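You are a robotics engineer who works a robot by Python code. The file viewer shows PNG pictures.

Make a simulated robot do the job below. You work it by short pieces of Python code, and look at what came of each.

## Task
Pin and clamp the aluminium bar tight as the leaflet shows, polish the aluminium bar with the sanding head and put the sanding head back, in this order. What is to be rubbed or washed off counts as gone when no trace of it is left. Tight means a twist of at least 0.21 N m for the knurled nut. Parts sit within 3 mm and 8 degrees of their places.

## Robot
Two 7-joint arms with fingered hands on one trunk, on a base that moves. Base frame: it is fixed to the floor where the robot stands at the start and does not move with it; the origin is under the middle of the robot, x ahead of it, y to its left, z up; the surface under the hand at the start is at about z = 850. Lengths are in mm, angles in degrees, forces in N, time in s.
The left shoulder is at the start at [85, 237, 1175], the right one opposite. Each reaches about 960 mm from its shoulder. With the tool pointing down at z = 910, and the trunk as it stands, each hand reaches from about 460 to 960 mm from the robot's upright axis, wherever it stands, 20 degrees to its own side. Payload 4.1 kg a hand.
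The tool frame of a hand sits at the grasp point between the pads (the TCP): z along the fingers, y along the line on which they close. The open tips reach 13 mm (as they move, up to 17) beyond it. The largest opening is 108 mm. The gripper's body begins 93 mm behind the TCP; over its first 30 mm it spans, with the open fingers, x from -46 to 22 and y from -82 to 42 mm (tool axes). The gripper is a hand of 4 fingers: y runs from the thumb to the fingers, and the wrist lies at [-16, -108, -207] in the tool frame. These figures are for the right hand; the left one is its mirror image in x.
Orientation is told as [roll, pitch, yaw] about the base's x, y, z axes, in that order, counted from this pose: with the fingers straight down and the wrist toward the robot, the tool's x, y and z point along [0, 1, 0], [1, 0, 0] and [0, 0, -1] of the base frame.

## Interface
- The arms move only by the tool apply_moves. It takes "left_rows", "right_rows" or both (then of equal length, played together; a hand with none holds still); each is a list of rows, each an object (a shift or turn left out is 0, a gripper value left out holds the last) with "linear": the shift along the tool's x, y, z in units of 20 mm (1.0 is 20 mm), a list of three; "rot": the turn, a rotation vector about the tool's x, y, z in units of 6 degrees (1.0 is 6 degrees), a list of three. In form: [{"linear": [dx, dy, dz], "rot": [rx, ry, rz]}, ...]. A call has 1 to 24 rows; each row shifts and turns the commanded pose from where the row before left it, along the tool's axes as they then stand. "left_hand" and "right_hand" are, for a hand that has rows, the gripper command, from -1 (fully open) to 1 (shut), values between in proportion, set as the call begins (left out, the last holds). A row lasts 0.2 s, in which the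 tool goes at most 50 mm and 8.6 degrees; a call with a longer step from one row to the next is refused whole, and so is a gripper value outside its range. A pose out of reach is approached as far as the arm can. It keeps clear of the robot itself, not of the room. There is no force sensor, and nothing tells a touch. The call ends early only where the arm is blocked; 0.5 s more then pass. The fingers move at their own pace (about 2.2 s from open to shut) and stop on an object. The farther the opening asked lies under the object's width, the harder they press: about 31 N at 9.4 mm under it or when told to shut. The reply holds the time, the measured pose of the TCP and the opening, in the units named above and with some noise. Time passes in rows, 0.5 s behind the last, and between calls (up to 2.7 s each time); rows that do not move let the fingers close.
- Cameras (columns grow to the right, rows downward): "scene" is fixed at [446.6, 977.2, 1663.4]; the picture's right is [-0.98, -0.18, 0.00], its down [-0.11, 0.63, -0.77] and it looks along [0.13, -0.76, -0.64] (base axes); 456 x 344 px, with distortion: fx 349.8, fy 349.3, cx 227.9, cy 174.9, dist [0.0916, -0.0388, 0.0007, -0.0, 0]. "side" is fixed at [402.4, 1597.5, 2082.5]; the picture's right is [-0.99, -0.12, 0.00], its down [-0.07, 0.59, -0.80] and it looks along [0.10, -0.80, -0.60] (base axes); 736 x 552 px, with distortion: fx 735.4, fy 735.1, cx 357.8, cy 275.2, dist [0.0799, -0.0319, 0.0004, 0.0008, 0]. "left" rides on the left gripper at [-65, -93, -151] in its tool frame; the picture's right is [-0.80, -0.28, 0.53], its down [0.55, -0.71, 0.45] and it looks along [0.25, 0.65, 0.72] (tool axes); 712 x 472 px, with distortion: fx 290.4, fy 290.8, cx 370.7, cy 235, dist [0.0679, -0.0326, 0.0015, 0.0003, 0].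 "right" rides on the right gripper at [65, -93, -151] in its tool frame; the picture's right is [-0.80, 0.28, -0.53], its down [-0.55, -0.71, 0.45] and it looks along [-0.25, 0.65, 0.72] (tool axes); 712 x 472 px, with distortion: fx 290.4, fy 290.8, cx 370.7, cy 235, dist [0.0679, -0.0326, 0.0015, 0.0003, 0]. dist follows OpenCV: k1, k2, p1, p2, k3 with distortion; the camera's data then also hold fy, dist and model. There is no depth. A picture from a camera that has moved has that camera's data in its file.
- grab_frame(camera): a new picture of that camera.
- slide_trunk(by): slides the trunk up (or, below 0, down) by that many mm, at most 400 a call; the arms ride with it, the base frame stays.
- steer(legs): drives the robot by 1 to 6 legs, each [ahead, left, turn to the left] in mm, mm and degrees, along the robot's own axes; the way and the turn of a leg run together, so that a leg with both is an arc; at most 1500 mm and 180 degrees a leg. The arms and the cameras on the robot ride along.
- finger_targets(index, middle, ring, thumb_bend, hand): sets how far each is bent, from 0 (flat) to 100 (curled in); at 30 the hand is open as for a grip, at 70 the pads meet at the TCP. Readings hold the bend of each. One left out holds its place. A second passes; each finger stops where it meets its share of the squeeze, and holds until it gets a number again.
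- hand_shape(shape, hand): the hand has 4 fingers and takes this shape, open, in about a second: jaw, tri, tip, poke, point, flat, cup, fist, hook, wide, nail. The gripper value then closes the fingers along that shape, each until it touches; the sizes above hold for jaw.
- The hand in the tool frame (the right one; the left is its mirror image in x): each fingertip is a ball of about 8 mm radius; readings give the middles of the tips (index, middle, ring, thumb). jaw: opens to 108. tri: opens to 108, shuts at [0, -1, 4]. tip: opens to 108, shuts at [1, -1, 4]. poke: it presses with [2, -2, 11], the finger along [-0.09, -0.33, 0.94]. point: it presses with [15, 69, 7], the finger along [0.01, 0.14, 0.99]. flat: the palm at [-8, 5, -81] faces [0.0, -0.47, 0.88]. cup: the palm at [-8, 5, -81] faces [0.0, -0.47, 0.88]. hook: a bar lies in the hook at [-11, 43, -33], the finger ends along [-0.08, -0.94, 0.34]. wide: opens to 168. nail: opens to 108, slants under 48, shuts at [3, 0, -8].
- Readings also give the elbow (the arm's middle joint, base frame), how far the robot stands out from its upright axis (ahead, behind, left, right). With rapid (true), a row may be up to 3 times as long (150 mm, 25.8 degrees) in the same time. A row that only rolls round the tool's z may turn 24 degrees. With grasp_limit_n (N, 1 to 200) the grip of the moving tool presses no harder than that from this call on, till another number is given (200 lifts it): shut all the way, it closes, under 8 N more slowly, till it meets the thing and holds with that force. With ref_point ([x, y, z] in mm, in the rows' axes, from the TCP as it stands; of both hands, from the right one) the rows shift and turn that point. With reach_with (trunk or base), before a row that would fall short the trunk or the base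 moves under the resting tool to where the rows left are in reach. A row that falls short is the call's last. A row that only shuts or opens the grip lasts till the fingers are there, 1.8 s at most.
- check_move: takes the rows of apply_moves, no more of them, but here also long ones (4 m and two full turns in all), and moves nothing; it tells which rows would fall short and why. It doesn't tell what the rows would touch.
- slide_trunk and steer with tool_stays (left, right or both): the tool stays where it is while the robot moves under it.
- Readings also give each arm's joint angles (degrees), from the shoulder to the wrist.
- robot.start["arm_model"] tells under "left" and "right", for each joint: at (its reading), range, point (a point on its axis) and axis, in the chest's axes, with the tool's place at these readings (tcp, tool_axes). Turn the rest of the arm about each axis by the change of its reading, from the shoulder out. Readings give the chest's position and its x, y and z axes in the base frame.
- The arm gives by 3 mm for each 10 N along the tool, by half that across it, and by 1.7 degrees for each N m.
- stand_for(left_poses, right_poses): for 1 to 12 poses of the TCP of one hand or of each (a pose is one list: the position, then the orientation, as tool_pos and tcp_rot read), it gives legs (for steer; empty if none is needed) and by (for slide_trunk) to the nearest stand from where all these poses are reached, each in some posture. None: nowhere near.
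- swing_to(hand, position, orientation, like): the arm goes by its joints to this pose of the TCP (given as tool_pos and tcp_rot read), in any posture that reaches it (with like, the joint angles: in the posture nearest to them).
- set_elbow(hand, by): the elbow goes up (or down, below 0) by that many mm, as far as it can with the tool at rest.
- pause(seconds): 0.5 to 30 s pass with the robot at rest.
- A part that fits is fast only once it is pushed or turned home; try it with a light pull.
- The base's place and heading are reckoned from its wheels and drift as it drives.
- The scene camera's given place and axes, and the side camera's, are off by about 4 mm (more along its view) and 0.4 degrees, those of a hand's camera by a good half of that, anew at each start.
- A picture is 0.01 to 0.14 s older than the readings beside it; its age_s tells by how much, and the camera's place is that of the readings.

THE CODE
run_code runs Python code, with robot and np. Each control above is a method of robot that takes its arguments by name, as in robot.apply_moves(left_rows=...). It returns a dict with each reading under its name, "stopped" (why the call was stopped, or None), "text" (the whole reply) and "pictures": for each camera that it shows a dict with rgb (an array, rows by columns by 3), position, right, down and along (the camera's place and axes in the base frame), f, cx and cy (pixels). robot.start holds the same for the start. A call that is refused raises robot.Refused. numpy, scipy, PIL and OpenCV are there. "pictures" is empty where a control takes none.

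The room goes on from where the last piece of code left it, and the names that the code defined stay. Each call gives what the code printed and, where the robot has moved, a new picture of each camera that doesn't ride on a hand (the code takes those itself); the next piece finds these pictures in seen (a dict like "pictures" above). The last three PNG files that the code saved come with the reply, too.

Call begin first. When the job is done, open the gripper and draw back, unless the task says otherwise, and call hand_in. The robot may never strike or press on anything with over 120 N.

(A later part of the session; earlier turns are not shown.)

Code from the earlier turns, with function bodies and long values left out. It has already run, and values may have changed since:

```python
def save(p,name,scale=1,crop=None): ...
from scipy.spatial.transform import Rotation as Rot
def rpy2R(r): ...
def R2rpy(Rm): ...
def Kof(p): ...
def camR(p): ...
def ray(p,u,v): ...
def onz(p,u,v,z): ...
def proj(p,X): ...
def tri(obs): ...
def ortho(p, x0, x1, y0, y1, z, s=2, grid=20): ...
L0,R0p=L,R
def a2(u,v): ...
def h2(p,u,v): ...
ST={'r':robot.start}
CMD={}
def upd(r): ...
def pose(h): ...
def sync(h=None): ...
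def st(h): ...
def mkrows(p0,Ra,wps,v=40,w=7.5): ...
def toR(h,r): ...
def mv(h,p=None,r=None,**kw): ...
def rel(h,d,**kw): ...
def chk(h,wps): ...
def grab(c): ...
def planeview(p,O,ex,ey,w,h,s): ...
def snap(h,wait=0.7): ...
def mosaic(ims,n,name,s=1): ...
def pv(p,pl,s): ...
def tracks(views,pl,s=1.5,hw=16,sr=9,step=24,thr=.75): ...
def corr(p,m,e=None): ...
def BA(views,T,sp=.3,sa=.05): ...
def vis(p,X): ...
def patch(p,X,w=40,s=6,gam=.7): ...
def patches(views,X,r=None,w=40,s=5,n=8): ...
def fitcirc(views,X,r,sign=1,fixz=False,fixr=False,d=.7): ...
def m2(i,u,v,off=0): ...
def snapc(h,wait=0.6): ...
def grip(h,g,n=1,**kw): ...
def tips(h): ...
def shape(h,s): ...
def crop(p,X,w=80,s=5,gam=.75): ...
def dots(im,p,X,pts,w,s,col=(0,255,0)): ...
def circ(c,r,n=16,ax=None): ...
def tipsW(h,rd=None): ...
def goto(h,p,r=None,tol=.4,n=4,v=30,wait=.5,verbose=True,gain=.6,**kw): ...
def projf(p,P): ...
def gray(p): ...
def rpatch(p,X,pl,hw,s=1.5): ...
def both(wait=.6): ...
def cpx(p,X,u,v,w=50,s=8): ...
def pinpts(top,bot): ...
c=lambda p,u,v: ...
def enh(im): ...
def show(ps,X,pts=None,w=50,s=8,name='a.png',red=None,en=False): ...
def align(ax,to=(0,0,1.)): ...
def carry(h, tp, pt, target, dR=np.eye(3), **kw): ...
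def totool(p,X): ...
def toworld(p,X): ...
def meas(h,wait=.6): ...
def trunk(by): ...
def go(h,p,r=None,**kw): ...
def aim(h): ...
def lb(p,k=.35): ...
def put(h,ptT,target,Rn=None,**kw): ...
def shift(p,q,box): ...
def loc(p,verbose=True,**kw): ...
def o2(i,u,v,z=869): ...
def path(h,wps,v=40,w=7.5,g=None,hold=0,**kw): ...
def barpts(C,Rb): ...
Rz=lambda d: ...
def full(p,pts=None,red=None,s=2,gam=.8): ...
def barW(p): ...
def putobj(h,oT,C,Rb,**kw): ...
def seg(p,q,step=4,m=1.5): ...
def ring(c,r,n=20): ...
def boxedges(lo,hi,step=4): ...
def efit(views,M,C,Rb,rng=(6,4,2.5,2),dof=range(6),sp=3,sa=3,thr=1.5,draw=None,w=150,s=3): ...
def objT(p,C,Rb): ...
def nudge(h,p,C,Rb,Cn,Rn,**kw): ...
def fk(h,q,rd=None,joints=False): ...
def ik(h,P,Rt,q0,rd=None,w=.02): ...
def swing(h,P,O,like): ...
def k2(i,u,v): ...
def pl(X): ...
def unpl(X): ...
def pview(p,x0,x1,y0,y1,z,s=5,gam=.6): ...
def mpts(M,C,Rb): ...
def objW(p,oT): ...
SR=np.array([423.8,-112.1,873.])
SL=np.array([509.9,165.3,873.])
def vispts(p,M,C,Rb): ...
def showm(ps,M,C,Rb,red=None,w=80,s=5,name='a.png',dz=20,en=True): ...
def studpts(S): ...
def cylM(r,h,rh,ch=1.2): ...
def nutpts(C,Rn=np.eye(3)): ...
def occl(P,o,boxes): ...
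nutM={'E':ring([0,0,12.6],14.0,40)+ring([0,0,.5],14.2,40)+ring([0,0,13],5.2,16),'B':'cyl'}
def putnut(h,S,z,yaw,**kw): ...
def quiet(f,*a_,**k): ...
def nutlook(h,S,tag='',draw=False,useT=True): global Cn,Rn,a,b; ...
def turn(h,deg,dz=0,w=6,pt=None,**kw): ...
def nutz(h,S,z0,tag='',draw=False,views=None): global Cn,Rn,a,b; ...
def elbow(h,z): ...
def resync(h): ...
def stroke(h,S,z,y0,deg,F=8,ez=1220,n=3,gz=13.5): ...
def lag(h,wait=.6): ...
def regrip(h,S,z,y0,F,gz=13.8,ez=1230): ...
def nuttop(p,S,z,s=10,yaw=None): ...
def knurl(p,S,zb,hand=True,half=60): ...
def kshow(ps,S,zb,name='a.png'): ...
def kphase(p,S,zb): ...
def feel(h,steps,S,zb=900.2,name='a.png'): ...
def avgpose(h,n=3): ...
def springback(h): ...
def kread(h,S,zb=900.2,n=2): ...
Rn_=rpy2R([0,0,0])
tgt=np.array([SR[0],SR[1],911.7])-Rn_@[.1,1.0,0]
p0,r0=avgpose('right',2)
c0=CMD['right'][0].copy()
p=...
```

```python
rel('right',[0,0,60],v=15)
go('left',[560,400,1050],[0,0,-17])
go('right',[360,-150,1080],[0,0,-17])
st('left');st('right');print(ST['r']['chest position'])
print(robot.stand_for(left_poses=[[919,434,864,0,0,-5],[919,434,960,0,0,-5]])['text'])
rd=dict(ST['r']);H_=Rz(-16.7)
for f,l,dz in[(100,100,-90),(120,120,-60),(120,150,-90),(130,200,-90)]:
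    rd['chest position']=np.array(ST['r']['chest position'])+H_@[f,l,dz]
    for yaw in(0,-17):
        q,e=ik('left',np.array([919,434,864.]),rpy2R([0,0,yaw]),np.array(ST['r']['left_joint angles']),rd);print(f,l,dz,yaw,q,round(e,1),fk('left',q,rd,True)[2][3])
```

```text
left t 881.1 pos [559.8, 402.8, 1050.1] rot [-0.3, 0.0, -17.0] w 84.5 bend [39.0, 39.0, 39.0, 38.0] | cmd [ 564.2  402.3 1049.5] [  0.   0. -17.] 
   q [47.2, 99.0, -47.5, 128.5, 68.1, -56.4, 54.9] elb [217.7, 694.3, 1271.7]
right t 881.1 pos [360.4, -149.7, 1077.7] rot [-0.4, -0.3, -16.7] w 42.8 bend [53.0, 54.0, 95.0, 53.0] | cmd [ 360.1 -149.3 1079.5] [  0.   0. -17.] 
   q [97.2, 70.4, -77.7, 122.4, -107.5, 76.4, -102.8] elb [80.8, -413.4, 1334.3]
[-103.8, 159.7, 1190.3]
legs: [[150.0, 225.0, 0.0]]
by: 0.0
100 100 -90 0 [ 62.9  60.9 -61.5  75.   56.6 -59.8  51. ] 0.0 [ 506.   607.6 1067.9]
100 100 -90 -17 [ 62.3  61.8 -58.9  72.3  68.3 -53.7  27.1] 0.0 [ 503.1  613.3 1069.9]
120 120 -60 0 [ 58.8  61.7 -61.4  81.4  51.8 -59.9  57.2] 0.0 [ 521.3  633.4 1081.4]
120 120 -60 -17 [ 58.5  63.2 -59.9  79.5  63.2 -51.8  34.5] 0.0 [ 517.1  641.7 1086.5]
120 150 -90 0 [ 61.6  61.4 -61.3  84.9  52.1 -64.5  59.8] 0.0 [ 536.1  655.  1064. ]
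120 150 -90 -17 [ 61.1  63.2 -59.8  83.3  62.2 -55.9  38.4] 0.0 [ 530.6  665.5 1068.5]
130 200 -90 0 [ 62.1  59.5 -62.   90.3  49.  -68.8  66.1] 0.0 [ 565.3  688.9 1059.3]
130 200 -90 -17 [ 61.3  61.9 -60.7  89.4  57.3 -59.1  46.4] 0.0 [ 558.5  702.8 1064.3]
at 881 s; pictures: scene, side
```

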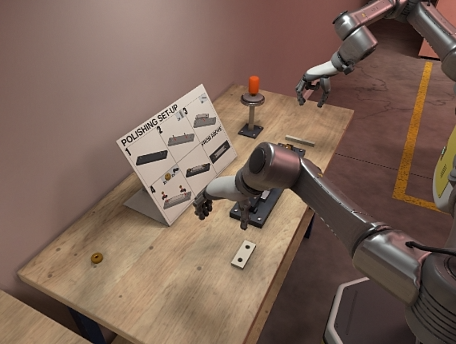

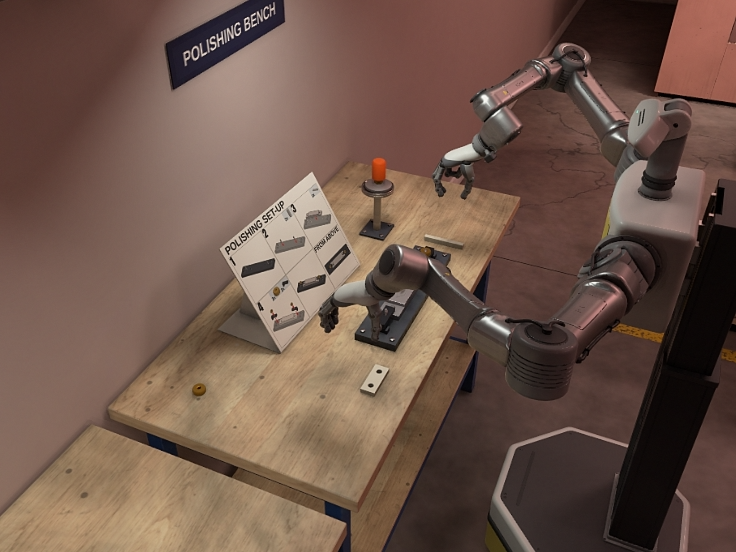

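```python
for yaw in(-10,0,10):
    chk('left',[([800,434,980],[0,0,yaw]),([919,434,940],[0,0,yaw]),([919,434,864],[0,0,yaw])])
    for dz in(0,-90):
        rd['chest position']=np.array(ST['r']['chest position'])+[0,0,dz]
        q,e=ik('left',np.array([919,434,864.]),rpy2R([0,0,yaw]),np.array(ST['r']['left_joint angles']),rd);print(dz,yaw,q,round(e,1),fk('left',q,rd,True)[2][3])
```

```text
left hand would fall short: row 3, 4 (row 3: the arm is stretched; short by 47.0 mm and 0.0 degrees; no clear posture reaches the last pose from here; it does with the base 200.0 mm ahead and 0.0 to the left; with reach_with the robot looks for a place from which the rows are in reach)
left fingertips at the last pose, as now bent (base frame): [[964.0, 415.0, 859.0], [966.0, 434.0, 859.0], [970.0, 450.0, 863.0], [868.0, 447.0, 860.0]]
0 -10 [ 69.7  40.9 -76.9  21.1  90.  -30.5   4.5] 41.7 [ 419.1  409.2 1127.4]
-90 -10 [ 76.2  43.6 -73.7  21.1  90.1 -39.8   1.3] 32.8 [ 425.8  410.8 1085.4]
left hand would fall short: row 3, 4 (row 3: the arm is stretched; short by 40.0 mm and 0.0 degrees; no clear posture reaches the last pose from here; it does with the base 100.0 mm ahead and 0.0 to the left and the trunk moved by -150.0; with reach_with the robot looks for a place from which the rows are in reach)
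left fingertips at the last pose, as now bent (base frame): [[966.0, 423.0, 859.0], [965.0, 442.0, 859.0], [966.0, 459.0, 863.0], [866.0, 438.0, 860.0]]
0 0 [ 71.1  40.  -88.3  21.1  89.7 -29.4  22.1] 37.5 [ 420.   401.9 1127.5]
-90 0 [ 77.4  42.7 -83.4  21.1  89.7 -39.   16.6] 28.6 [ 426.8  403.  1085.9]
left hand would fall short: row 3, 4 (row 3: the arm is stretched; short by 36.0 mm and 0.0 degrees; no clear posture reaches the last pose from here; it does with the base 100.0 mm ahead and 0.0 to the left and the trunk moved by -150.0; with reach_with the robot looks for a place from which the rows are in reach)
left fingertips at the last pose, as now bent (base frame): [[967.0, 432.0, 859.0], [962.0, 451.0, 859.0], [960.0, 468.0, 863.0], [866.0, 430.0, 860.0]]
0 10 [ 72.4  38.9 -99.   21.1  89.3 -29.9  39. ] 35.5 [ 420.8  394.1 1127.6]
-90 10 [ 78.7  41.5 -92.7  21.1  89.4 -39.5  31.9] 26.6 [ 427.7  394.5 1086.2]
at 881 s; pictures: scene, side
```

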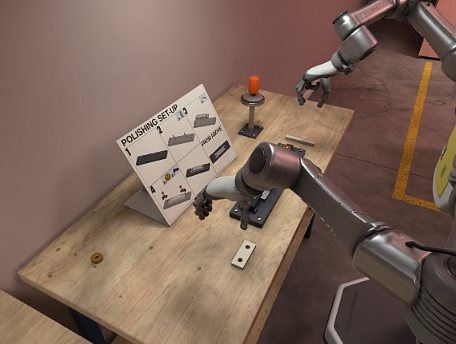

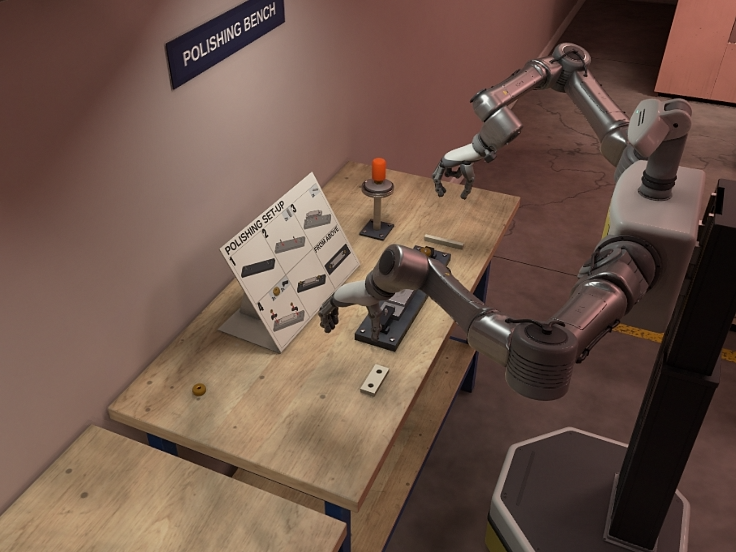

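```python
r=upd(robot.steer(legs=[[90,120,0]]));print(r['robot x, y, heading'],r['stopped']);upd(robot.pause(seconds=.7));sync()
for h in('left','right'):
    p=snapc(h);q=loc(p,sr=16,sp=6,sa=.6);print('  cam corr',q['position']-p['position'],Rot.from_matrix(camR(q).T@camR(p)).as_rotvec(degrees=True).round(2).tolist())
```

```text
[14.2, 250.2, -17.0] None
loc left tcp [ 681.1  490.8 1049.1] [ -0.4  -0.1 -17.2] true-cmd [-0.5  1.2 -1.7] true-read [-0.6  1.1 -1.6]
  cam corr [-0.2  0.6 -0.5] [-0.12, -0.01, -0.02]
loc right tcp [ 481.7  -61.3 1078.9] [ -0.1  -0.2 -17. ] true-cmd [ 1.7  0.7 -1.2] true-read [ 1.5  0.8 -1.2]
  cam corr [ 1.8 -0.1  0. ] [-0.05, 0.08, 0.12]
at 885 s; pictures: scene, side
```

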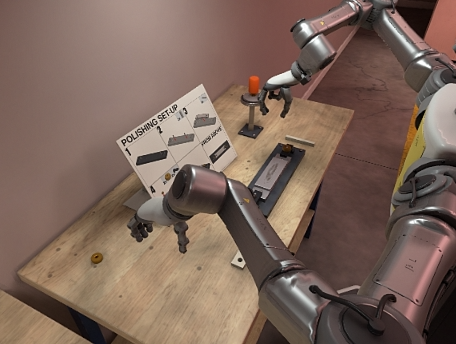

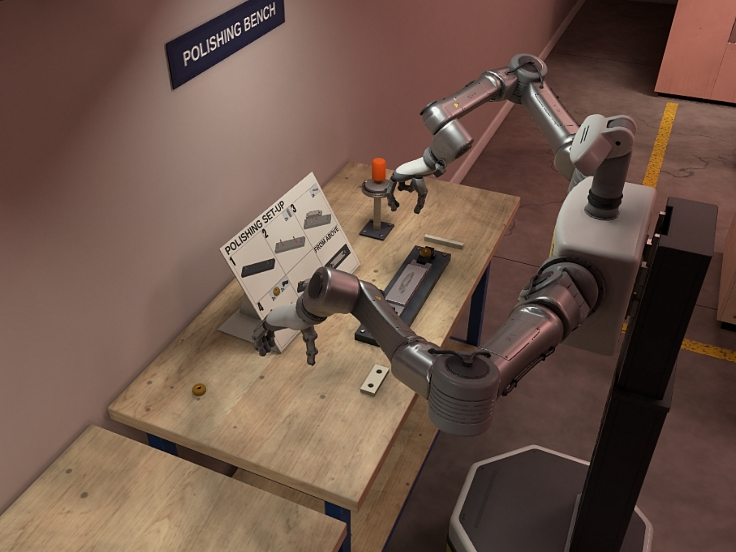

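```python
print('back edge',onz(*h2(L0,710,358),851),onz(*h2(L0,910,262),851))
resync('right');resync('left')
shape('left','tri');grip('left',.15,2)
N1=np.array([917.,434.5,851.])
chk('left',[([850,450,970],[0,0,-5]),([917,434,920],[0,0,-5]),([917,434,863],[0,0,-5])])
go('left',[850,455,970],[0,0,-5]);a1=meas('left');lb(a1,.8)
go('left',[900,450,920],v=20);a2=meas('left');lb(a2,.8);st('left')
Cn,Rn=efit([a1,a2],nutM,N1,np.eye(3),dof=[0,1],rng=(8,5,3,2),sp=8)
showm([a1,a2],nutM,Cn,Rn,w=50,s=8,dz=8,en=False)
```

```text
back edge [1106.2  505.2  851. ] [1017.1  226.   851. ]
left w 105.8 bend [30.0, 30.0, 93.0, 31.0] tips [[-9.6, 61.7, 4.4], [8.4, 60.2, 5.3], [26.8, -8.1, -55.8], [7.8, -62.1, 1.7]]
every row is in reach
left fingertips at the last pose, as now bent (base frame): [[947.0, 421.0, 860.0], [949.0, 439.0, 860.0], [911.0, 459.0, 924.0], [887.0, 439.0, 861.0]]
  true-cmd [ 2.9 -0.1  0.6] bias [ 2.3 -0.   0.5]
  true-cmd [-0.4  1.1  1.1] bias [0.1 0.9 1. ]
left t 894.3 pos [896.8, 450.3, 921.4] rot [0.2, -0.1, -5.3] w 46.5 bend [53.0, 53.0, 95.0, 52.0] | cmd [897.7 450.  919.5] [ 0.  0. -5.] 
   q [58.2, 63.1, -57.1, 81.5, 55.4, -59.6, 48.4] elb [489.0, 650.2, 1125.5]
efit d [-1.8  2.3  0.   0.   0.   0. ] C [915.2 436.8 851. ] rpy [0.0, 0.0, 0.0] n [71, 72] med 0.27
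at 894 s; pictures: scene, side, a.png
```

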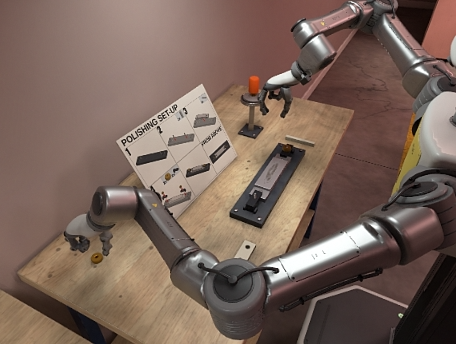

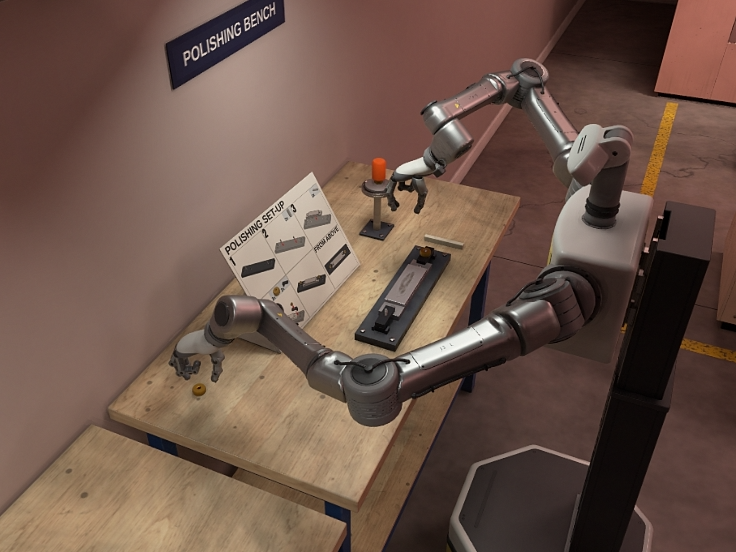

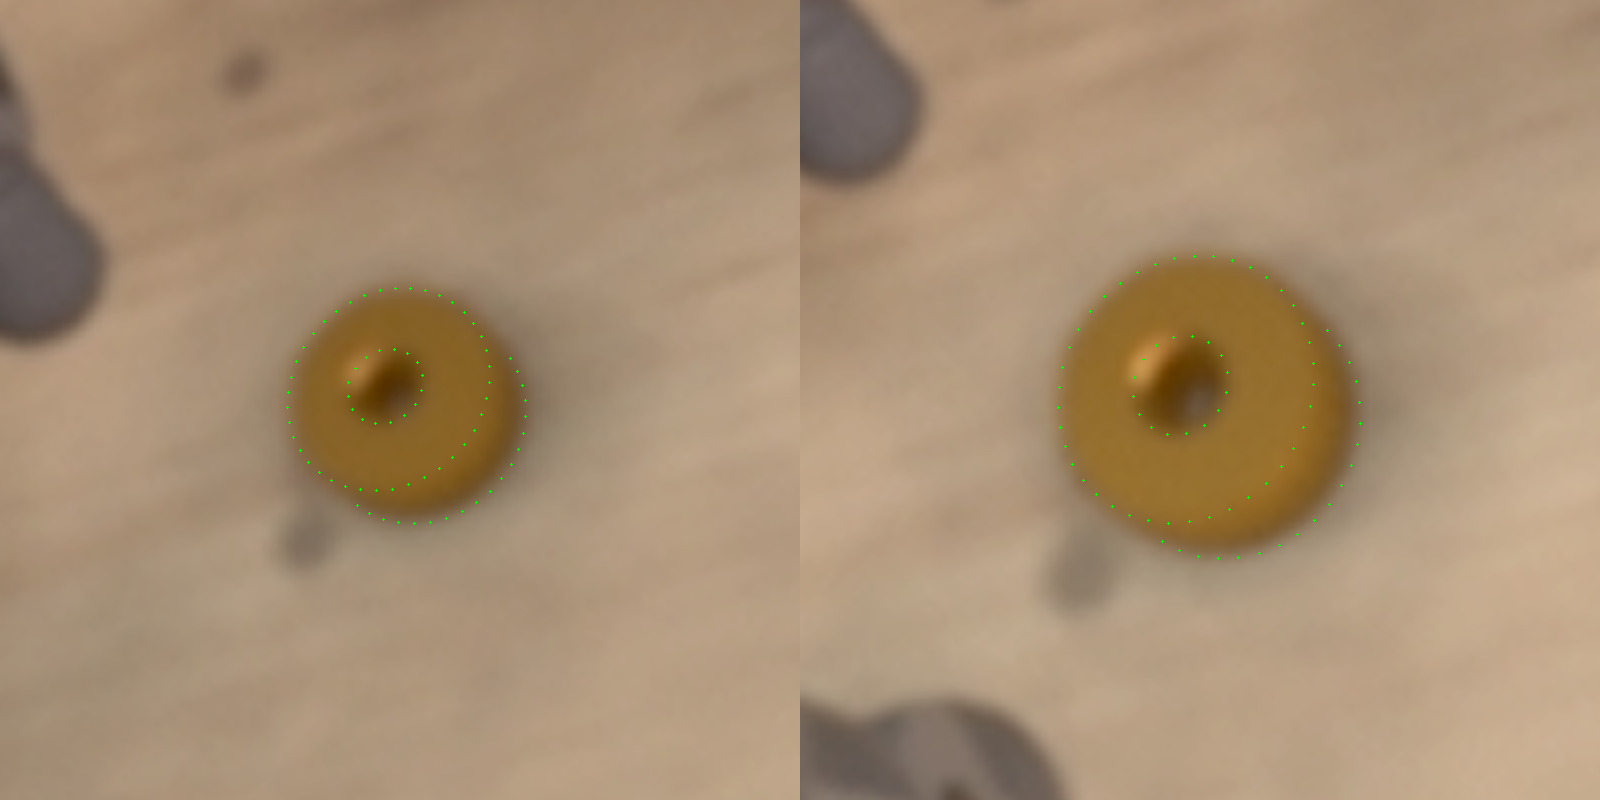

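```python
N1=Cn.copy();Rl=rpy2R([0,0,-5]);off=Rl@[0,1.0,0]
go('left',N1-off+[0,0,32],v=12);a=loc(snapc('left'));lb(a,.6)
Cn,Rn=efit([a],nutM,N1,np.eye(3),dof=[0,1],rng=(4,3,2));N1=Cn.copy()
go('left',N1-off+[0,0,17],v=5);a=loc(snapc('left'));lb(a,.6)
Cn,Rn=efit([a],nutM,N1,np.eye(3),dof=[0,1],rng=(4,3,2));N1=Cn.copy()
go('left',N1-off+[0,0,13],v=2);a=loc(snapc('left'))
Cn,Rn=efit([a],nutM,N1,np.eye(3),dof=[0,1],rng=(4,3,2));print(totool(a,Cn));tips('left')
showm([a],nutM,Cn,Rn,tipsW('left'),w=50,s=8,dz=8,en=False)
```

```text
loc left tcp [913.8 436.1 882.7] [ 0.1 -0.4 -5.1] true-cmd [-0.2  0.   0.7] true-read [-0.7  2.  -0.5]
  true-cmd [-0.2  0.   0.7] bias [-0.1  0.3  0.8]
efit d [ 0.1 -0.2  0.   0.   0.   0. ] C [915.2 436.7 851. ] rpy [0.0, 0.0, 0.0] n [70] med 0.19
loc left tcp [914.  436.3 868.1] [ 0.1 -0.1 -5.3] true-cmd [-0.3 -0.1  0.9] true-read [ 0.6  1.  -0.6]
  true-cmd [-0.3 -0.1  0.9] bias [-0.2  0.1  0.9]
efit d [ 0.3 -0.1  0.   0.   0.   0. ] C [915.5 436.5 851. ] rpy [0.0, 0.0, 0.0] n [69] med 0.19
loc left tcp [915.5 436.5 863.8] [ 0.1 -0.1 -5.3] true-cmd [ 0.8 -0.   0.6] true-read [-0.   0.5 -1.2]
efit d [ 0.  -0.2  0.   0.   0.   0. ] C [915.6 436.4 851. ] rpy [0.0, 0.0, 0.0] n [69] med 0.16
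[-0.2  0.1 12.8]
left w 46.5 bend [53.0, 53.0, 95.0, 52.0] tips [[-8.8, 30.9, 3.7], [8.9, 31.1, 3.8], [27.3, -8.4, -59.5], [2.7, -31.5, 2.7]]
at 899 s; pictures: scene, side, a.png
```

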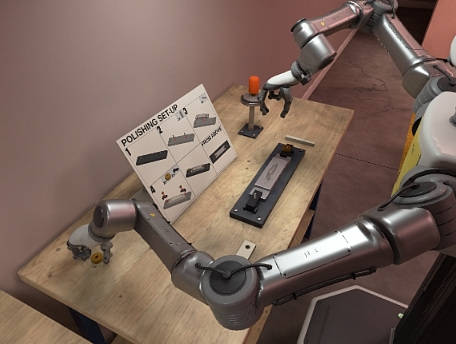

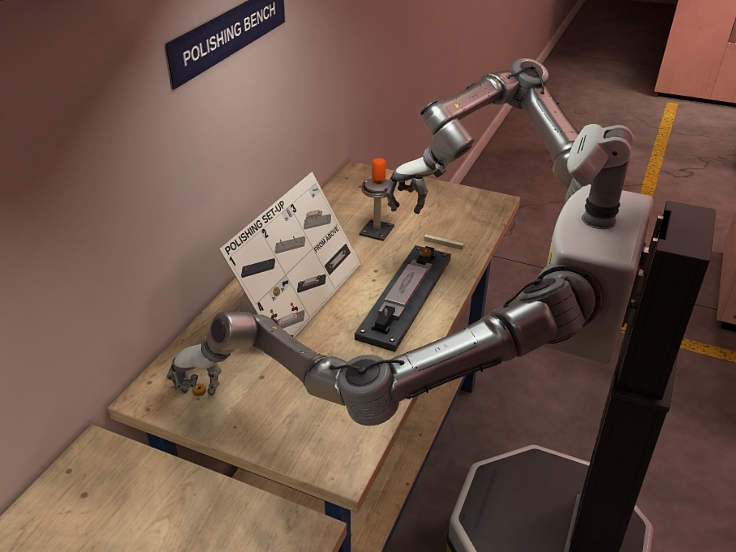

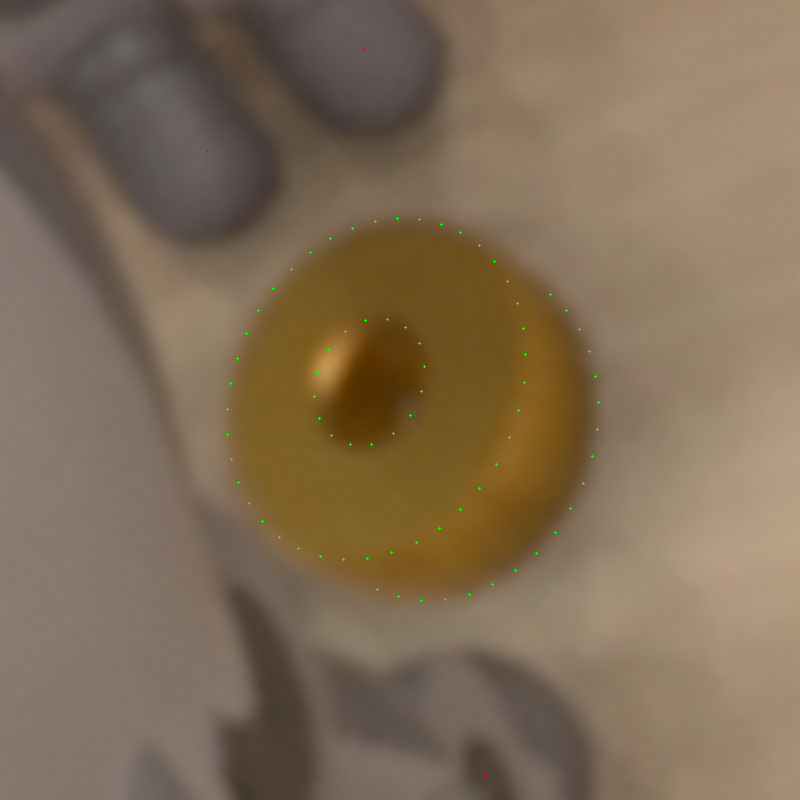

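```python
grip('left',1,3,grasp_limit_n=8);upd(robot.pause(seconds=1));tips('left')
a=meas('left');Cn,Rn=efit([a],nutM,N1,np.eye(3),dof=[0,1],rng=(4,3,2));nT=objT(a,Cn,np.eye(3));print(nT[0])
rel('left',[0,0,20],v=4);rel('left',[0,0,80],v=15);tips('left')
go('left',[680,480,1010],[0,0,-17],v=25);tips('left')
a=meas('left');Cn,Rn=efit([a],nutM,*objW(a,nT),dof=[0,1],rng=(4,3,2))
showm([a],nutM,Cn,Rn,w=50,s=8,dz=8,en=False)
```

```text
left w 19.6 bend [62.0, 63.0, 100.0, 61.0] tips [[-9.6, 17.0, 4.8], [10.0, 16.4, 3.2], [26.9, -4.2, -70.0], [0.3, -22.1, 2.3]]
efit d [-1.8  0.6  0.   0.   0.   0. ] C [913.7 437.1 851. ] rpy [0.0, 0.0, 0.0] n [64] med 0.21
[-0.1 -1.4 12.6]
left w 19.5 bend [63.0, 63.0, 100.0, 61.0] tips [[-9.2, 15.1, 5.8], [9.5, 16.8, 3.5], [26.9, -4.2, -70.0], [0.3, -22.1, 2.3]]
left w 19.5 bend [63.0, 63.0, 100.0, 61.0] tips [[-10.1, 16.0, 4.7], [9.9, 17.1, 3.6], [26.9, -4.2, -70.0], [0.3, -22.1, 2.3]]
efit d [0.1 0.5 0.  0.  0.  0. ] C [679.1 480.9 995.7] rpy [-0.09, 0.33, -12.09] n [63] med 0.24
at 909 s; pictures: scene, side, a.png
```

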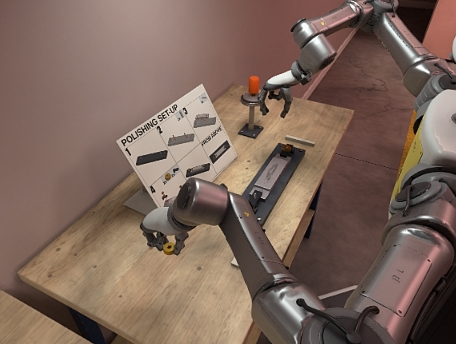

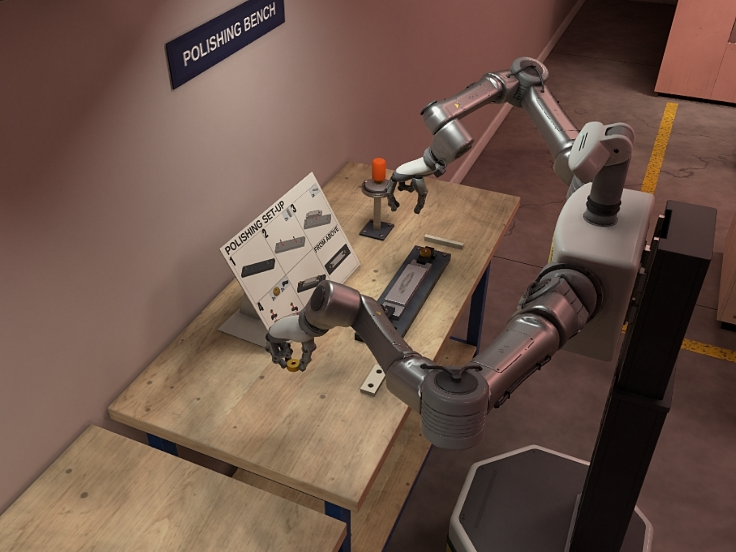

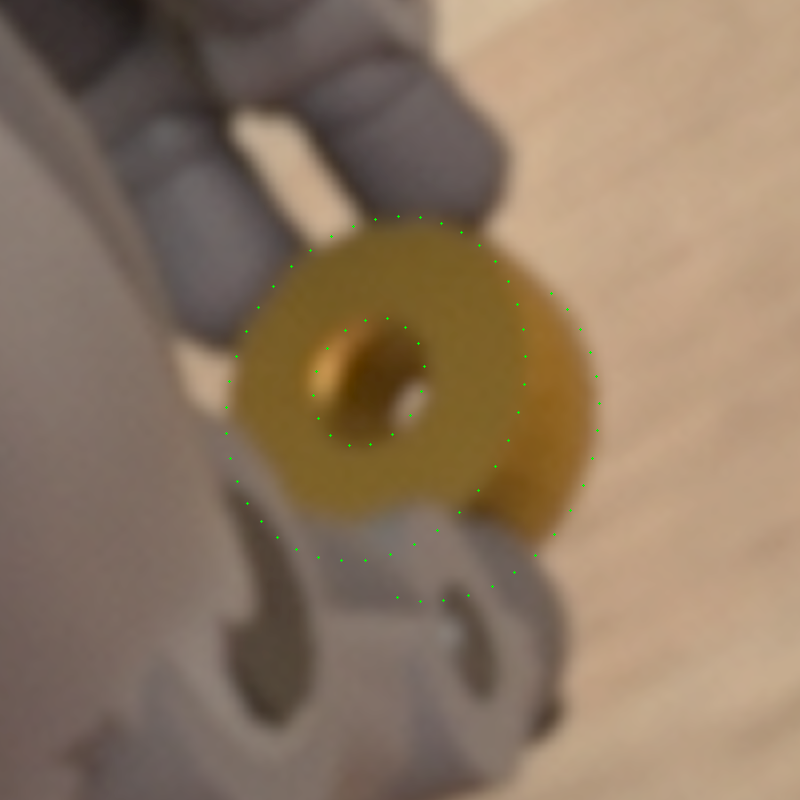

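```python
r=upd(robot.steer(legs=[[-90,-60,0]]));print(r['robot x, y, heading'],r['stopped']);upd(robot.pause(seconds=.7));sync()
for h in('left','right'):
    p=snapc(h);q=loc(p,sr=16,sp=6,sa=.6);print('  cam corr',q['position']-p['position']);resync(h)
tips('left')
elbow('right',1220);resync('right')
go('right',[455,-60,975],[0,-15,20]);st('right')
go('left',[530,220,990],[0,0,-17],v=25)
putnut('left',SL,945,0,v=15);st('left')
P=CMD['left'][0]
chk('left',[(P,[0,0,y]) for y in(60,120,160)]);chk('left',[(P,[0,0,y]) for y in(-40,-70)])
putnut('left',SL,923,0,v=6)
a,b=both();lb(a,.8);Cn,Rn=efit([a,b],nutM,*objW(a,nT),dof=range(5));print(Cn-SL,Rn[:,2]*57.3);showm([a,b],nutM,Cn,Rn,studpts(SL),w=50,s=8,dz=0,en=False)
```

```text
[-89.3, 219.8, -16.7] None
loc left tcp [ 577.3  449.  1009. ] [  0.    0.2 -16.9] true-cmd [-0.8 -0.  -0.4] true-read [-0.6 -0.  -0.6]
  cam corr [ 1.  -1.  -0.2]
loc right tcp [ 378.7  -92.4 1079.2] [ -0.1  -0.2 -16.9] true-cmd [0.4 0.  1.5] true-read [ 1.9 -0.6 -0.4]
  cam corr [ 1.4 -0.3  0. ]
left w 19.9 bend [63.0, 63.0, 100.0, 60.0] tips [[-10.1, 16.0, 4.7], [9.9, 17.1, 3.6], [26.9, -4.2, -70.0], [0.3, -22.1, 2.3]]
right t 918.3 pos [452.9, -58.9, 974.0] rot [0.1, -15.2, 19.9] w 42.8 bend [53.0, 54.0, 95.0, 53.0] | cmd [455. -60. 975.] [ -0. -15.  20.] 
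   q [56.9, 62.0, -47.9, 114.6, -119.9, 52.2, -149.8] elb [82.8, -375.7, 1120.6]
left t 922.6 pos [510.6, 163.7, 958.5] rot [0.2, 0.2, 0.1] w 20.6 bend [63.0, 63.0, 100.0, 59.0] | cmd [511.3 165.4 957.6] [0. 0. 0.] 
   q [65.9, 47.8, -65.7, 129.7, 43.7, -105.4, 103.1] elb [429.2, 518.0, 1105.6]
left hand would fall short: row 7, 8 (row 7: joint 3, 5, 7 at its end (1 is at the shoulder); short by 1.0 mm and 18.0 degrees; another posture of the arm reaches the last pose; with reach_with the robot looks for a place from which the rows are in reach)
left fingertips at the last pose, as now bent (base frame): [[499.0, 179.0, 952.0], [491.0, 161.0, 953.0], [505.0, 138.0, 1028.0], [531.0, 156.0, 954.0]]
every row is in reach
left fingertips at the last pose, as now bent (base frame): [[507.0, 146.0, 952.0], [526.0, 152.0, 953.0], [534.0, 177.0, 1028.0], [504.0, 185.0, 954.0]]
loc left tcp [511.  165.1 936.6] [ 0.2  0.1 -0. ] true-cmd [-0.3 -0.3  1. ] true-read [-0.6  1.2  0.2]
loc right tcp [453.6 -60.7 974. ] [  0.1 -15.2  19.8] true-cmd [-1.4 -0.7 -1. ] true-read [1.1 0.  0.3]
  true-cmd [-0.3 -0.3  1. ] bias [-0.2 -0.3  0.8]
efit d [-0.3  0.3 -0.7 -1.1  0.3  0. ] C [509.3 165.3 923.3] rpy [-0.91, 0.8, 4.85] n [63, 67] med 0.23
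[-0.6  0.  50.3] [ 0.7  1.  57.3]
at 924 s; pictures: scene, side, a.png
```

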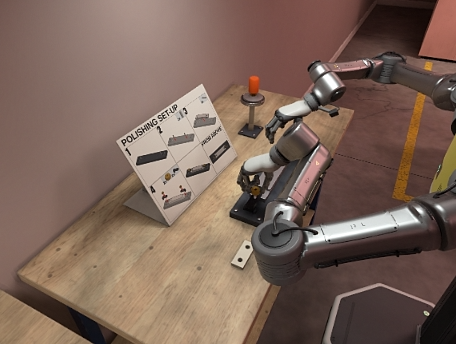

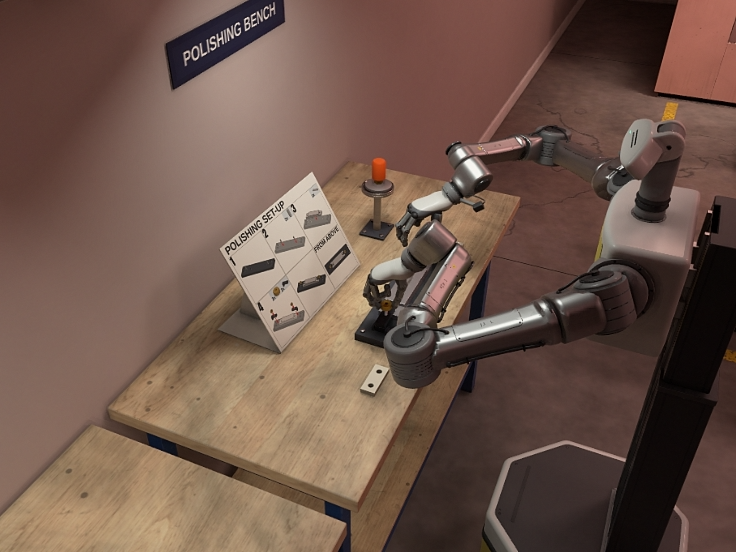

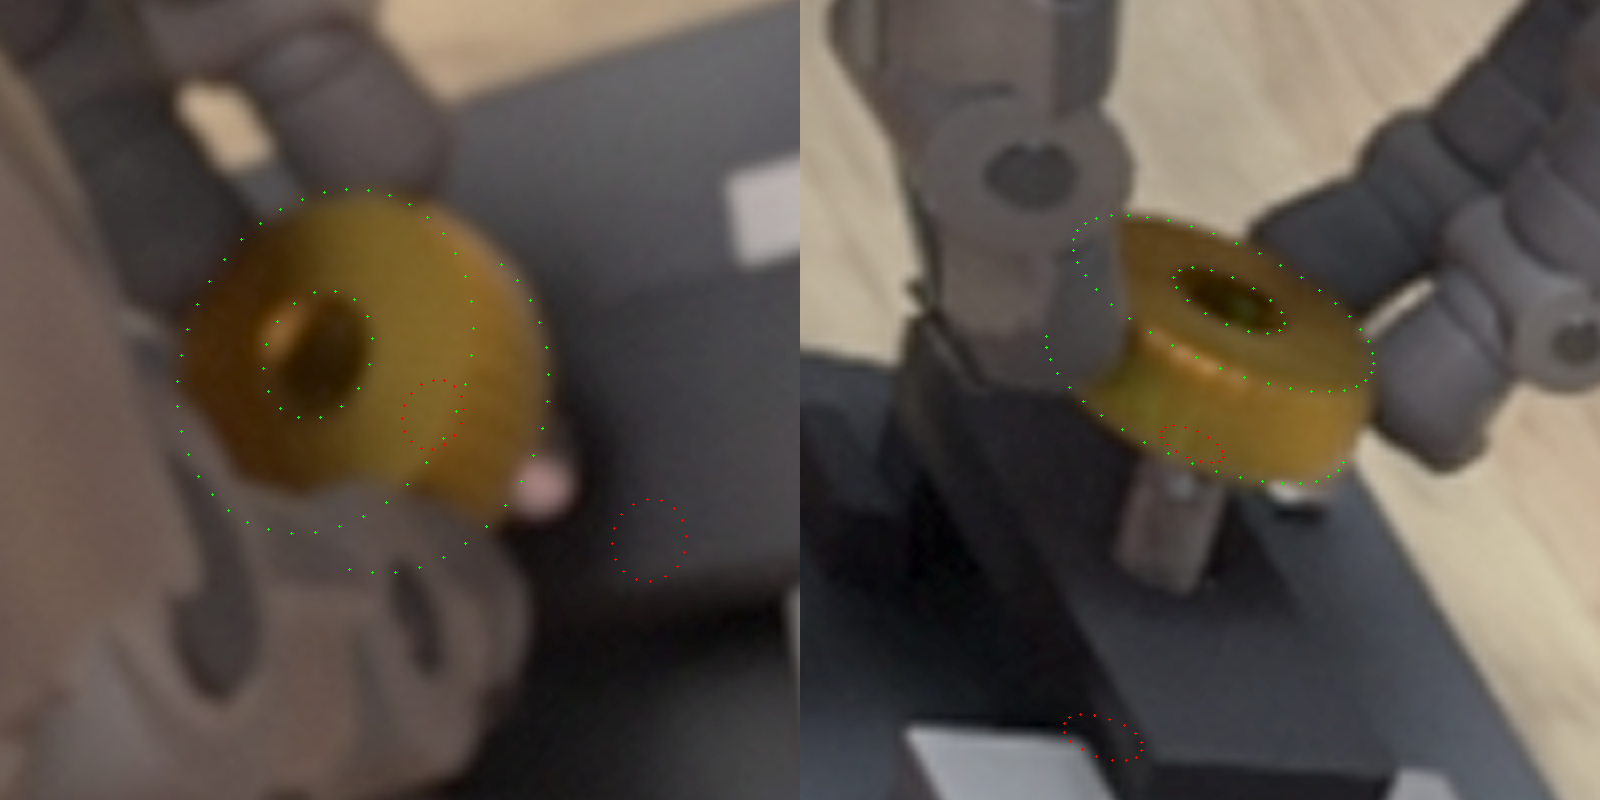

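```python
nT=objT(a,Cn,np.eye(3));print(nT[0])
rel('left',[.6,0,-3],v=2);nutlook('left',SL)
e=SL[:2]-Cn[:2];rel('left',[e[0]*.7,e[1]*.7,-5],v=1.25);p=nutlook('left',SL)
rel('left',[0,0,-6],v=1.25);p=nutlook('left',SL)
z0=(p['tp']-CMD['left'][0])[2]
for i in range(5):
    rel('left',[0,0,-1.8],v=1);p=nutlook('left',SL,draw=True)
    if (p['tp']-CMD['left'][0])[2]-z0>1.4 or totool(p,Cn)[2]<nT[0][2]-1.5: break
P=CMD['left'][0]
chk('left',[(P,[0,0,y]) for y in(-60,-90,-120,-150)]);chk('left',[(P,[0,0,y]) for y in(30,60,90)]);print(ST['r']['chest position'])
```

```text
[ 0.2 -1.6 13.3]
 nut [  0.1  -0.8 920.4] tilt [1.7 0.8] inhand [ 0.1 -2.  12.9] tcp [512.  164.4 933.3] t-cmd [ 0.1 -1.   0.6] rot [0.23, 0.12, -0.02]
 nut [ -0.3   0.1 914.8] tilt [1.6 1.6] inhand [-0.2 -1.8 13. ] tcp [511.4 165.5 927.7] t-cmd [-0.4 -0.5  0.1] rot [0.21, 0.12, -0.03]
 nut [  0.   -0.3 907.8] tilt [-0.4  2.1] inhand [-0.2 -1.7 13.3] tcp [511.7 165.1 921.1] t-cmd [-0.1 -0.8 -0.6] rot [0.23, 0.13, -0.01]
 nut [  0.2  -0.1 905.9] tilt [-1.7  0.8] inhand [ 0.3 -1.2 13.6] tcp [511.4 164.8 919.5] t-cmd [-0.5 -1.1 -0.3] rot [0.23, 0.09, -0.01]
 nut [ -0.3  -0.6 906.4] tilt [-1.   0.7] inhand [ 0.3 -2.1 12.1] tcp [511.7 164.3 918.6] t-cmd [-0.1 -1.7  0.5] rot [0.22, 0.04, -0.0]
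 nut [ -0.3  -0.4 906.3] tilt [-0.4 -0.2] inhand [ 0.7 -2.  11.9] tcp [511.6 164.2 918.2] t-cmd [-0.2 -1.7  2. ] rot [0.22, -0.05, 0.01]
every row is in reach
left fingertips at the last pose, as now bent (base frame): [[493.0, 165.0, 912.0], [503.0, 148.0, 912.0], [528.0, 144.0, 987.0], [532.0, 176.0, 913.0]]
every row is in reach
left fingertips at the last pose, as now bent (base frame): [[520.0, 181.0, 912.0], [501.0, 181.0, 912.0], [484.0, 161.0, 987.0], [510.0, 142.0, 913.0]]
[-86.2, 217.0, 1167.6]
at 935 s; pictures: scene, side, a.png
```

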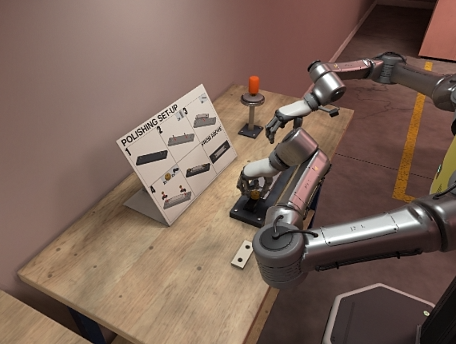

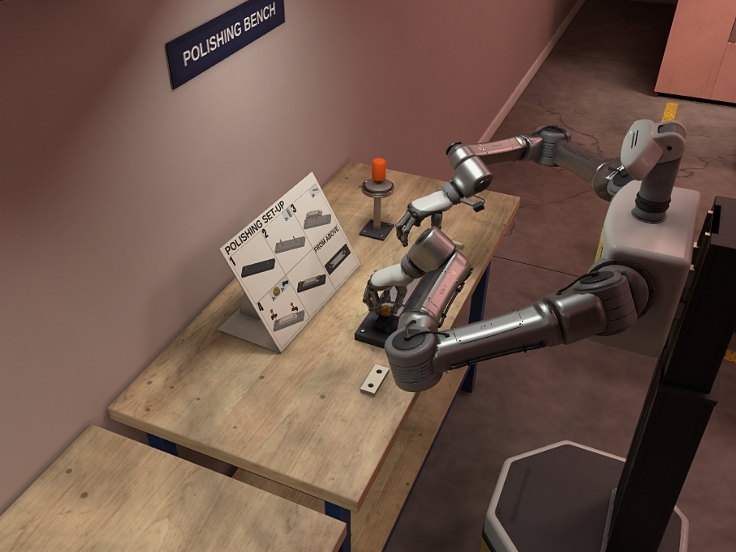

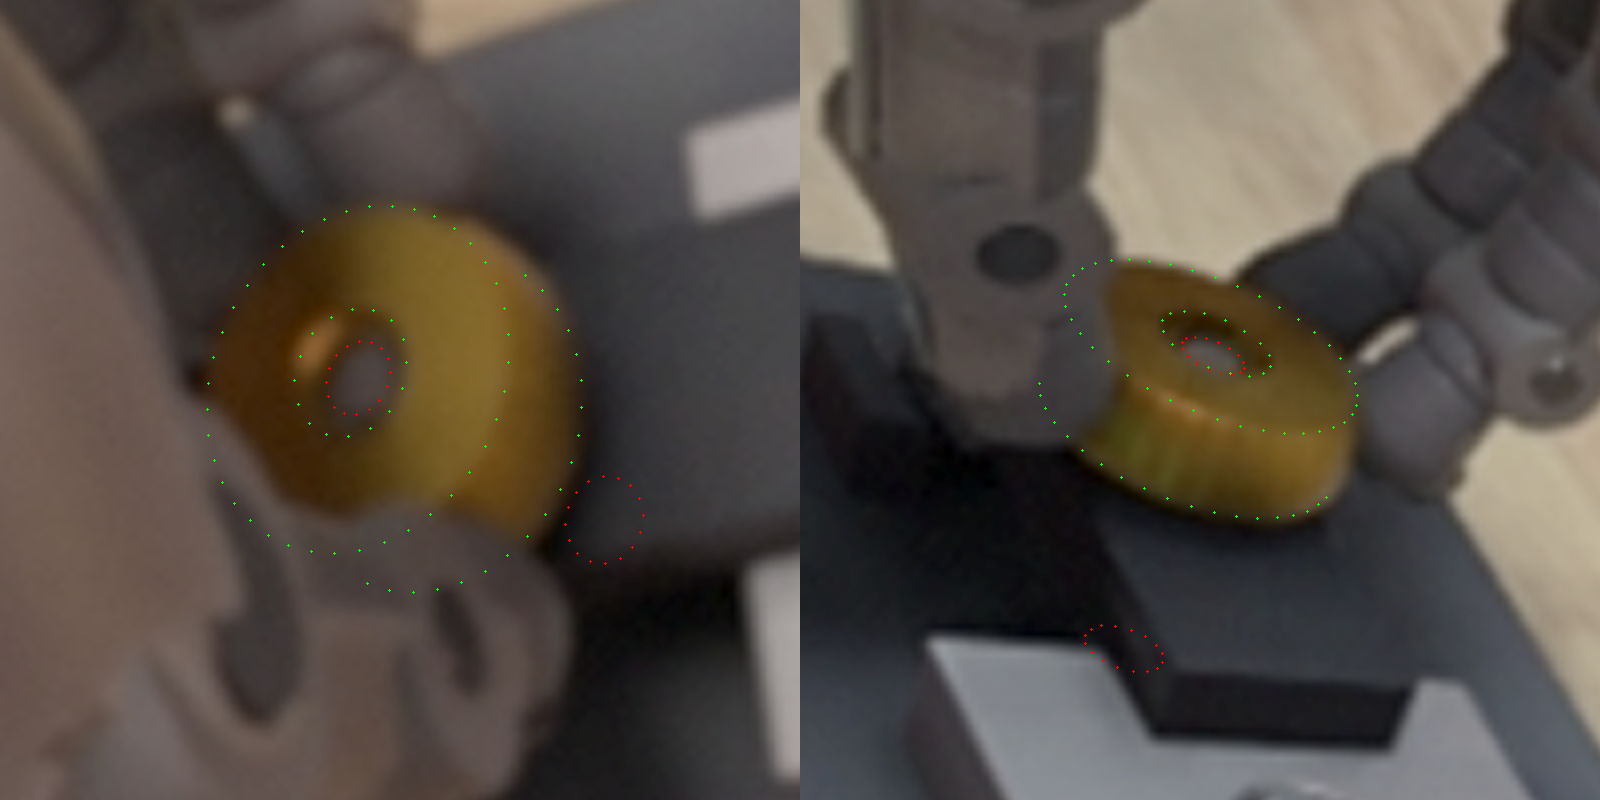

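```python
nT=(np.array([.2,-1.6,13.]),nT[1])
for i in range(3):
    turn('left',-40,0);p=nutz('left',SL,906,'turn',views='r');print('   ',ST['r']['left_joint angles'],ST['r']['left_elbow'])
rel('left',[0,0,2],v=2);grip('left',.2,2);rel('left',[0,0,2],v=2)
turn('left',150,w=8);st('left')
p=nutz('left',SL,905.6,'free',draw=True,views='r')
```

```text
turn nutz 905.89 inhand [ 0.9 -1.6 12.2] tcp [510.6 163.6 918. ] t-cmd [-0.8 -1.3  1.8] yaw cmd -40.0 rot err [-0.02, -0.07, 0.05] w 21.1
    [61.5, 58.4, -69.4, 129.1, 42.5, -69.3, 66.4] [402.9, 587.3, 1117.8]
turn nutz 905.56 inhand [ 0.8 -2.1 12.1] tcp [509.4 163.1 917.6] t-cmd [-0.9 -1.4  1.4] yaw cmd -80.0 rot err [0.07, -0.19, 0.43] w 21.8
    [68.0, 63.1, -73.1, 121.5, 74.1, -45.7, 13.5] [399.5, 600.5, 1166.5]
turn nutz 907.2 inhand [ 0.6 -1.8 10.5] tcp [508.4 164.1 917.7] t-cmd [-0.8 -0.7  1.5] yaw cmd -120.0 rot err [-0.15, -0.1, 0.11] w 21.2
    [70.4, 56.5, -66.2, 105.3, 112.3, -61.8, -47.8] [421.0, 557.0, 1164.4]
left t 950.4 pos [512.0, 164.4, 919.2] rot [0.1, -0.3, 29.8] w 41.9 bend [53.0, 54.0, 95.0, 55.0] | cmd [511.7 166.8 920.2] [ 0.  0. 30.] 
   q [74.7, 42.7, -78.6, 122.9, 55.1, -113.2, 138.1] elb [444.6, 466.6, 1141.7]
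free nutz 905.5 inhand [ 1.8 -1.3 14.5] tcp [511.9 164.4 920. ] t-cmd [ 0.2 -2.4 -0.2] yaw cmd 30.0 rot err [0.05, -0.11, -0.18] w 41.9
at 951 s; pictures: scene, side, a.png
```

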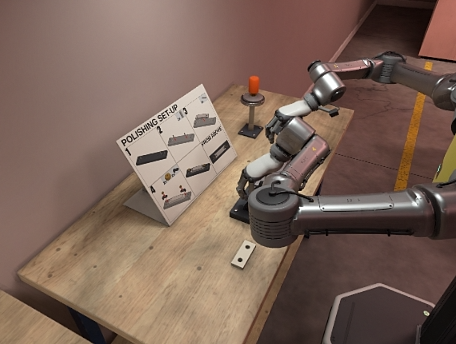

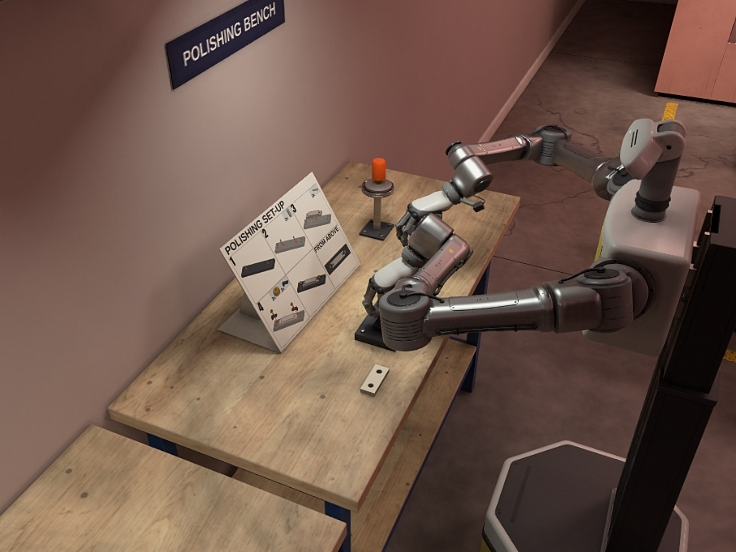

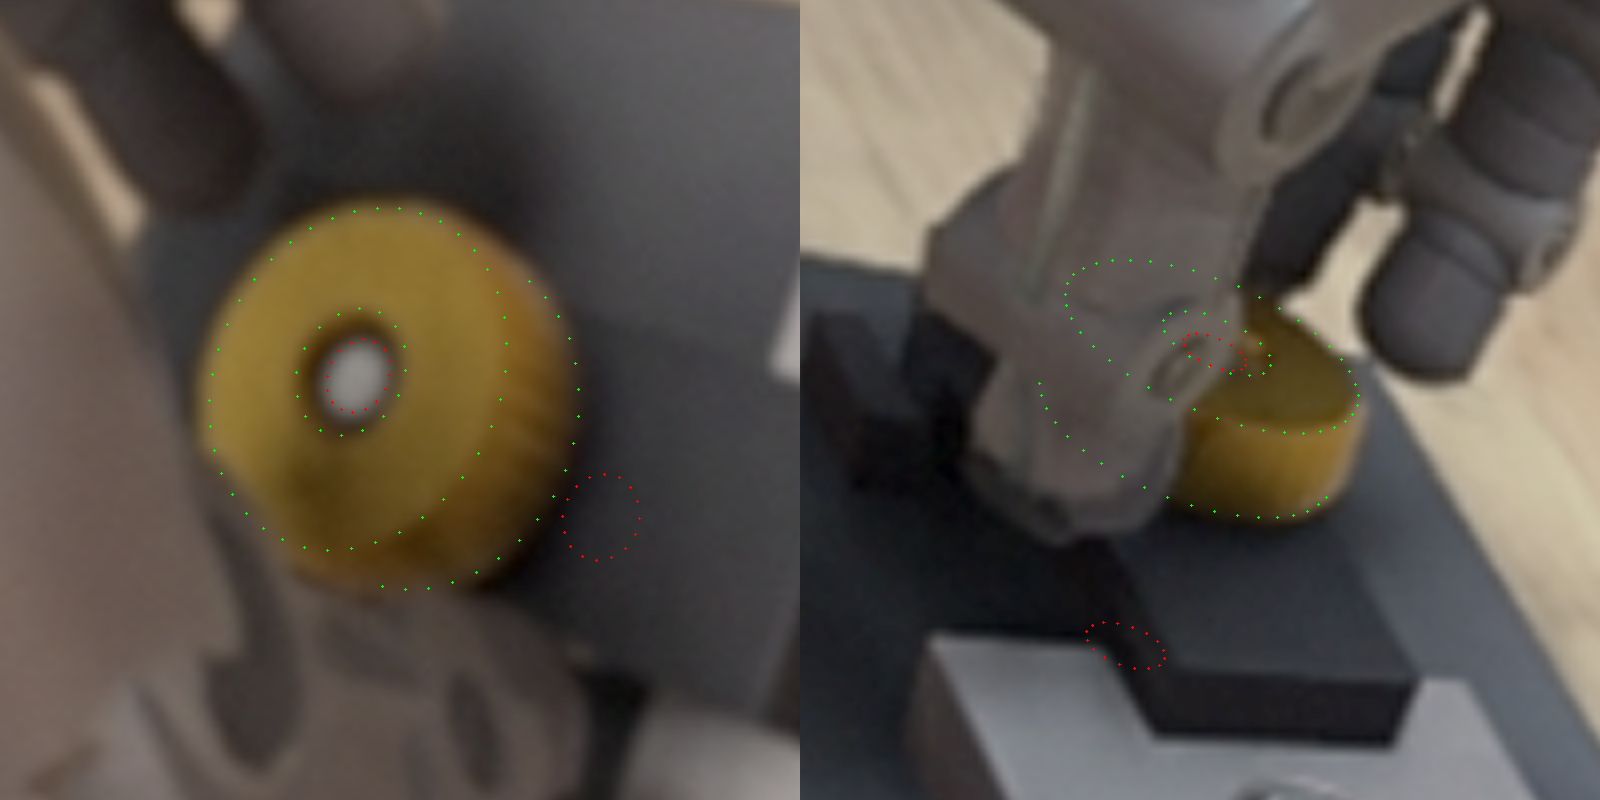

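```python
def strokeL(z,y0=20,deg=160,F=8,gz=13.3):
    h='left';S=SL
    if ST['r']['left_elbow'][2]>1230: elbow(h,1150)
    Rn_=rpy2R([0,0,y0]);tgt=np.array([S[0],S[1],z+gz])-Rn_@[nT[0][0],nT[0][1],0]
    resync(h);go(h,tgt+[0,0,1],Rn_,v=3,w=8);p=meas(h);quiet(lb,p,.8);go(h,tgt,Rn_,v=3)
    grip(h,1,2,grasp_limit_n=F);upd(robot.pause(seconds=.6))
    turn(h,-deg,-1.25*deg/360);p=quiet(meas,h,.5);print('end',p['tp']-aim(h),ST['r']['left_gripper_width'],ST['r']['left_joint angles'],end=' ')
    grip(h,.2,2);rel(h,[0,0,2],v=2);turn(h,deg-y0-22,w=8)
    quiet(nutz,h,S,z-1.25*deg/360,'',draw=True,views='r');print('-> z',Cn[2].round(2),'knurl',np.round(kphase(b,S,Cn[2]),1));return Cn[2]
zl=905.5
for k in range(5): zl=strokeL(zl)
```

```text
end [-0.7 -0.1  0.6] 21.6 [82.5, 52.7, -81.3, 95.5, 129.4, -66.3, -75.0] -> z 904.98 knurl [8.  1.2]
end [-0.7  0.2  0.1] 23.6 [84.3, 52.6, -84.1, 95.2, 131.2, -65.3, -76.8] -> z 904.49 knurl [10.3  0.3]
end [-0.7 -1.   0.4] 23.2 [85.1, 52.2, -85.2, 94.7, 131.8, -65.0, -76.8] -> z 904.01 knurl [1.5 0.3]
end [-0.5 -1.   2.2] 24.2 [80.9, 52.4, -79.7, 95.4, 127.8, -66.9, -74.7] -> z 903.41 knurl [5.8 0.4]
end [-0.5 -0.5  0.8] 22.4 [83.2, 52.4, -83.7, 95.2, 130.1, -64.6, -76.5] -> z 902.93 knurl [6.6 0.4]
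at 1045 s; pictures: scene, side, a.png
```

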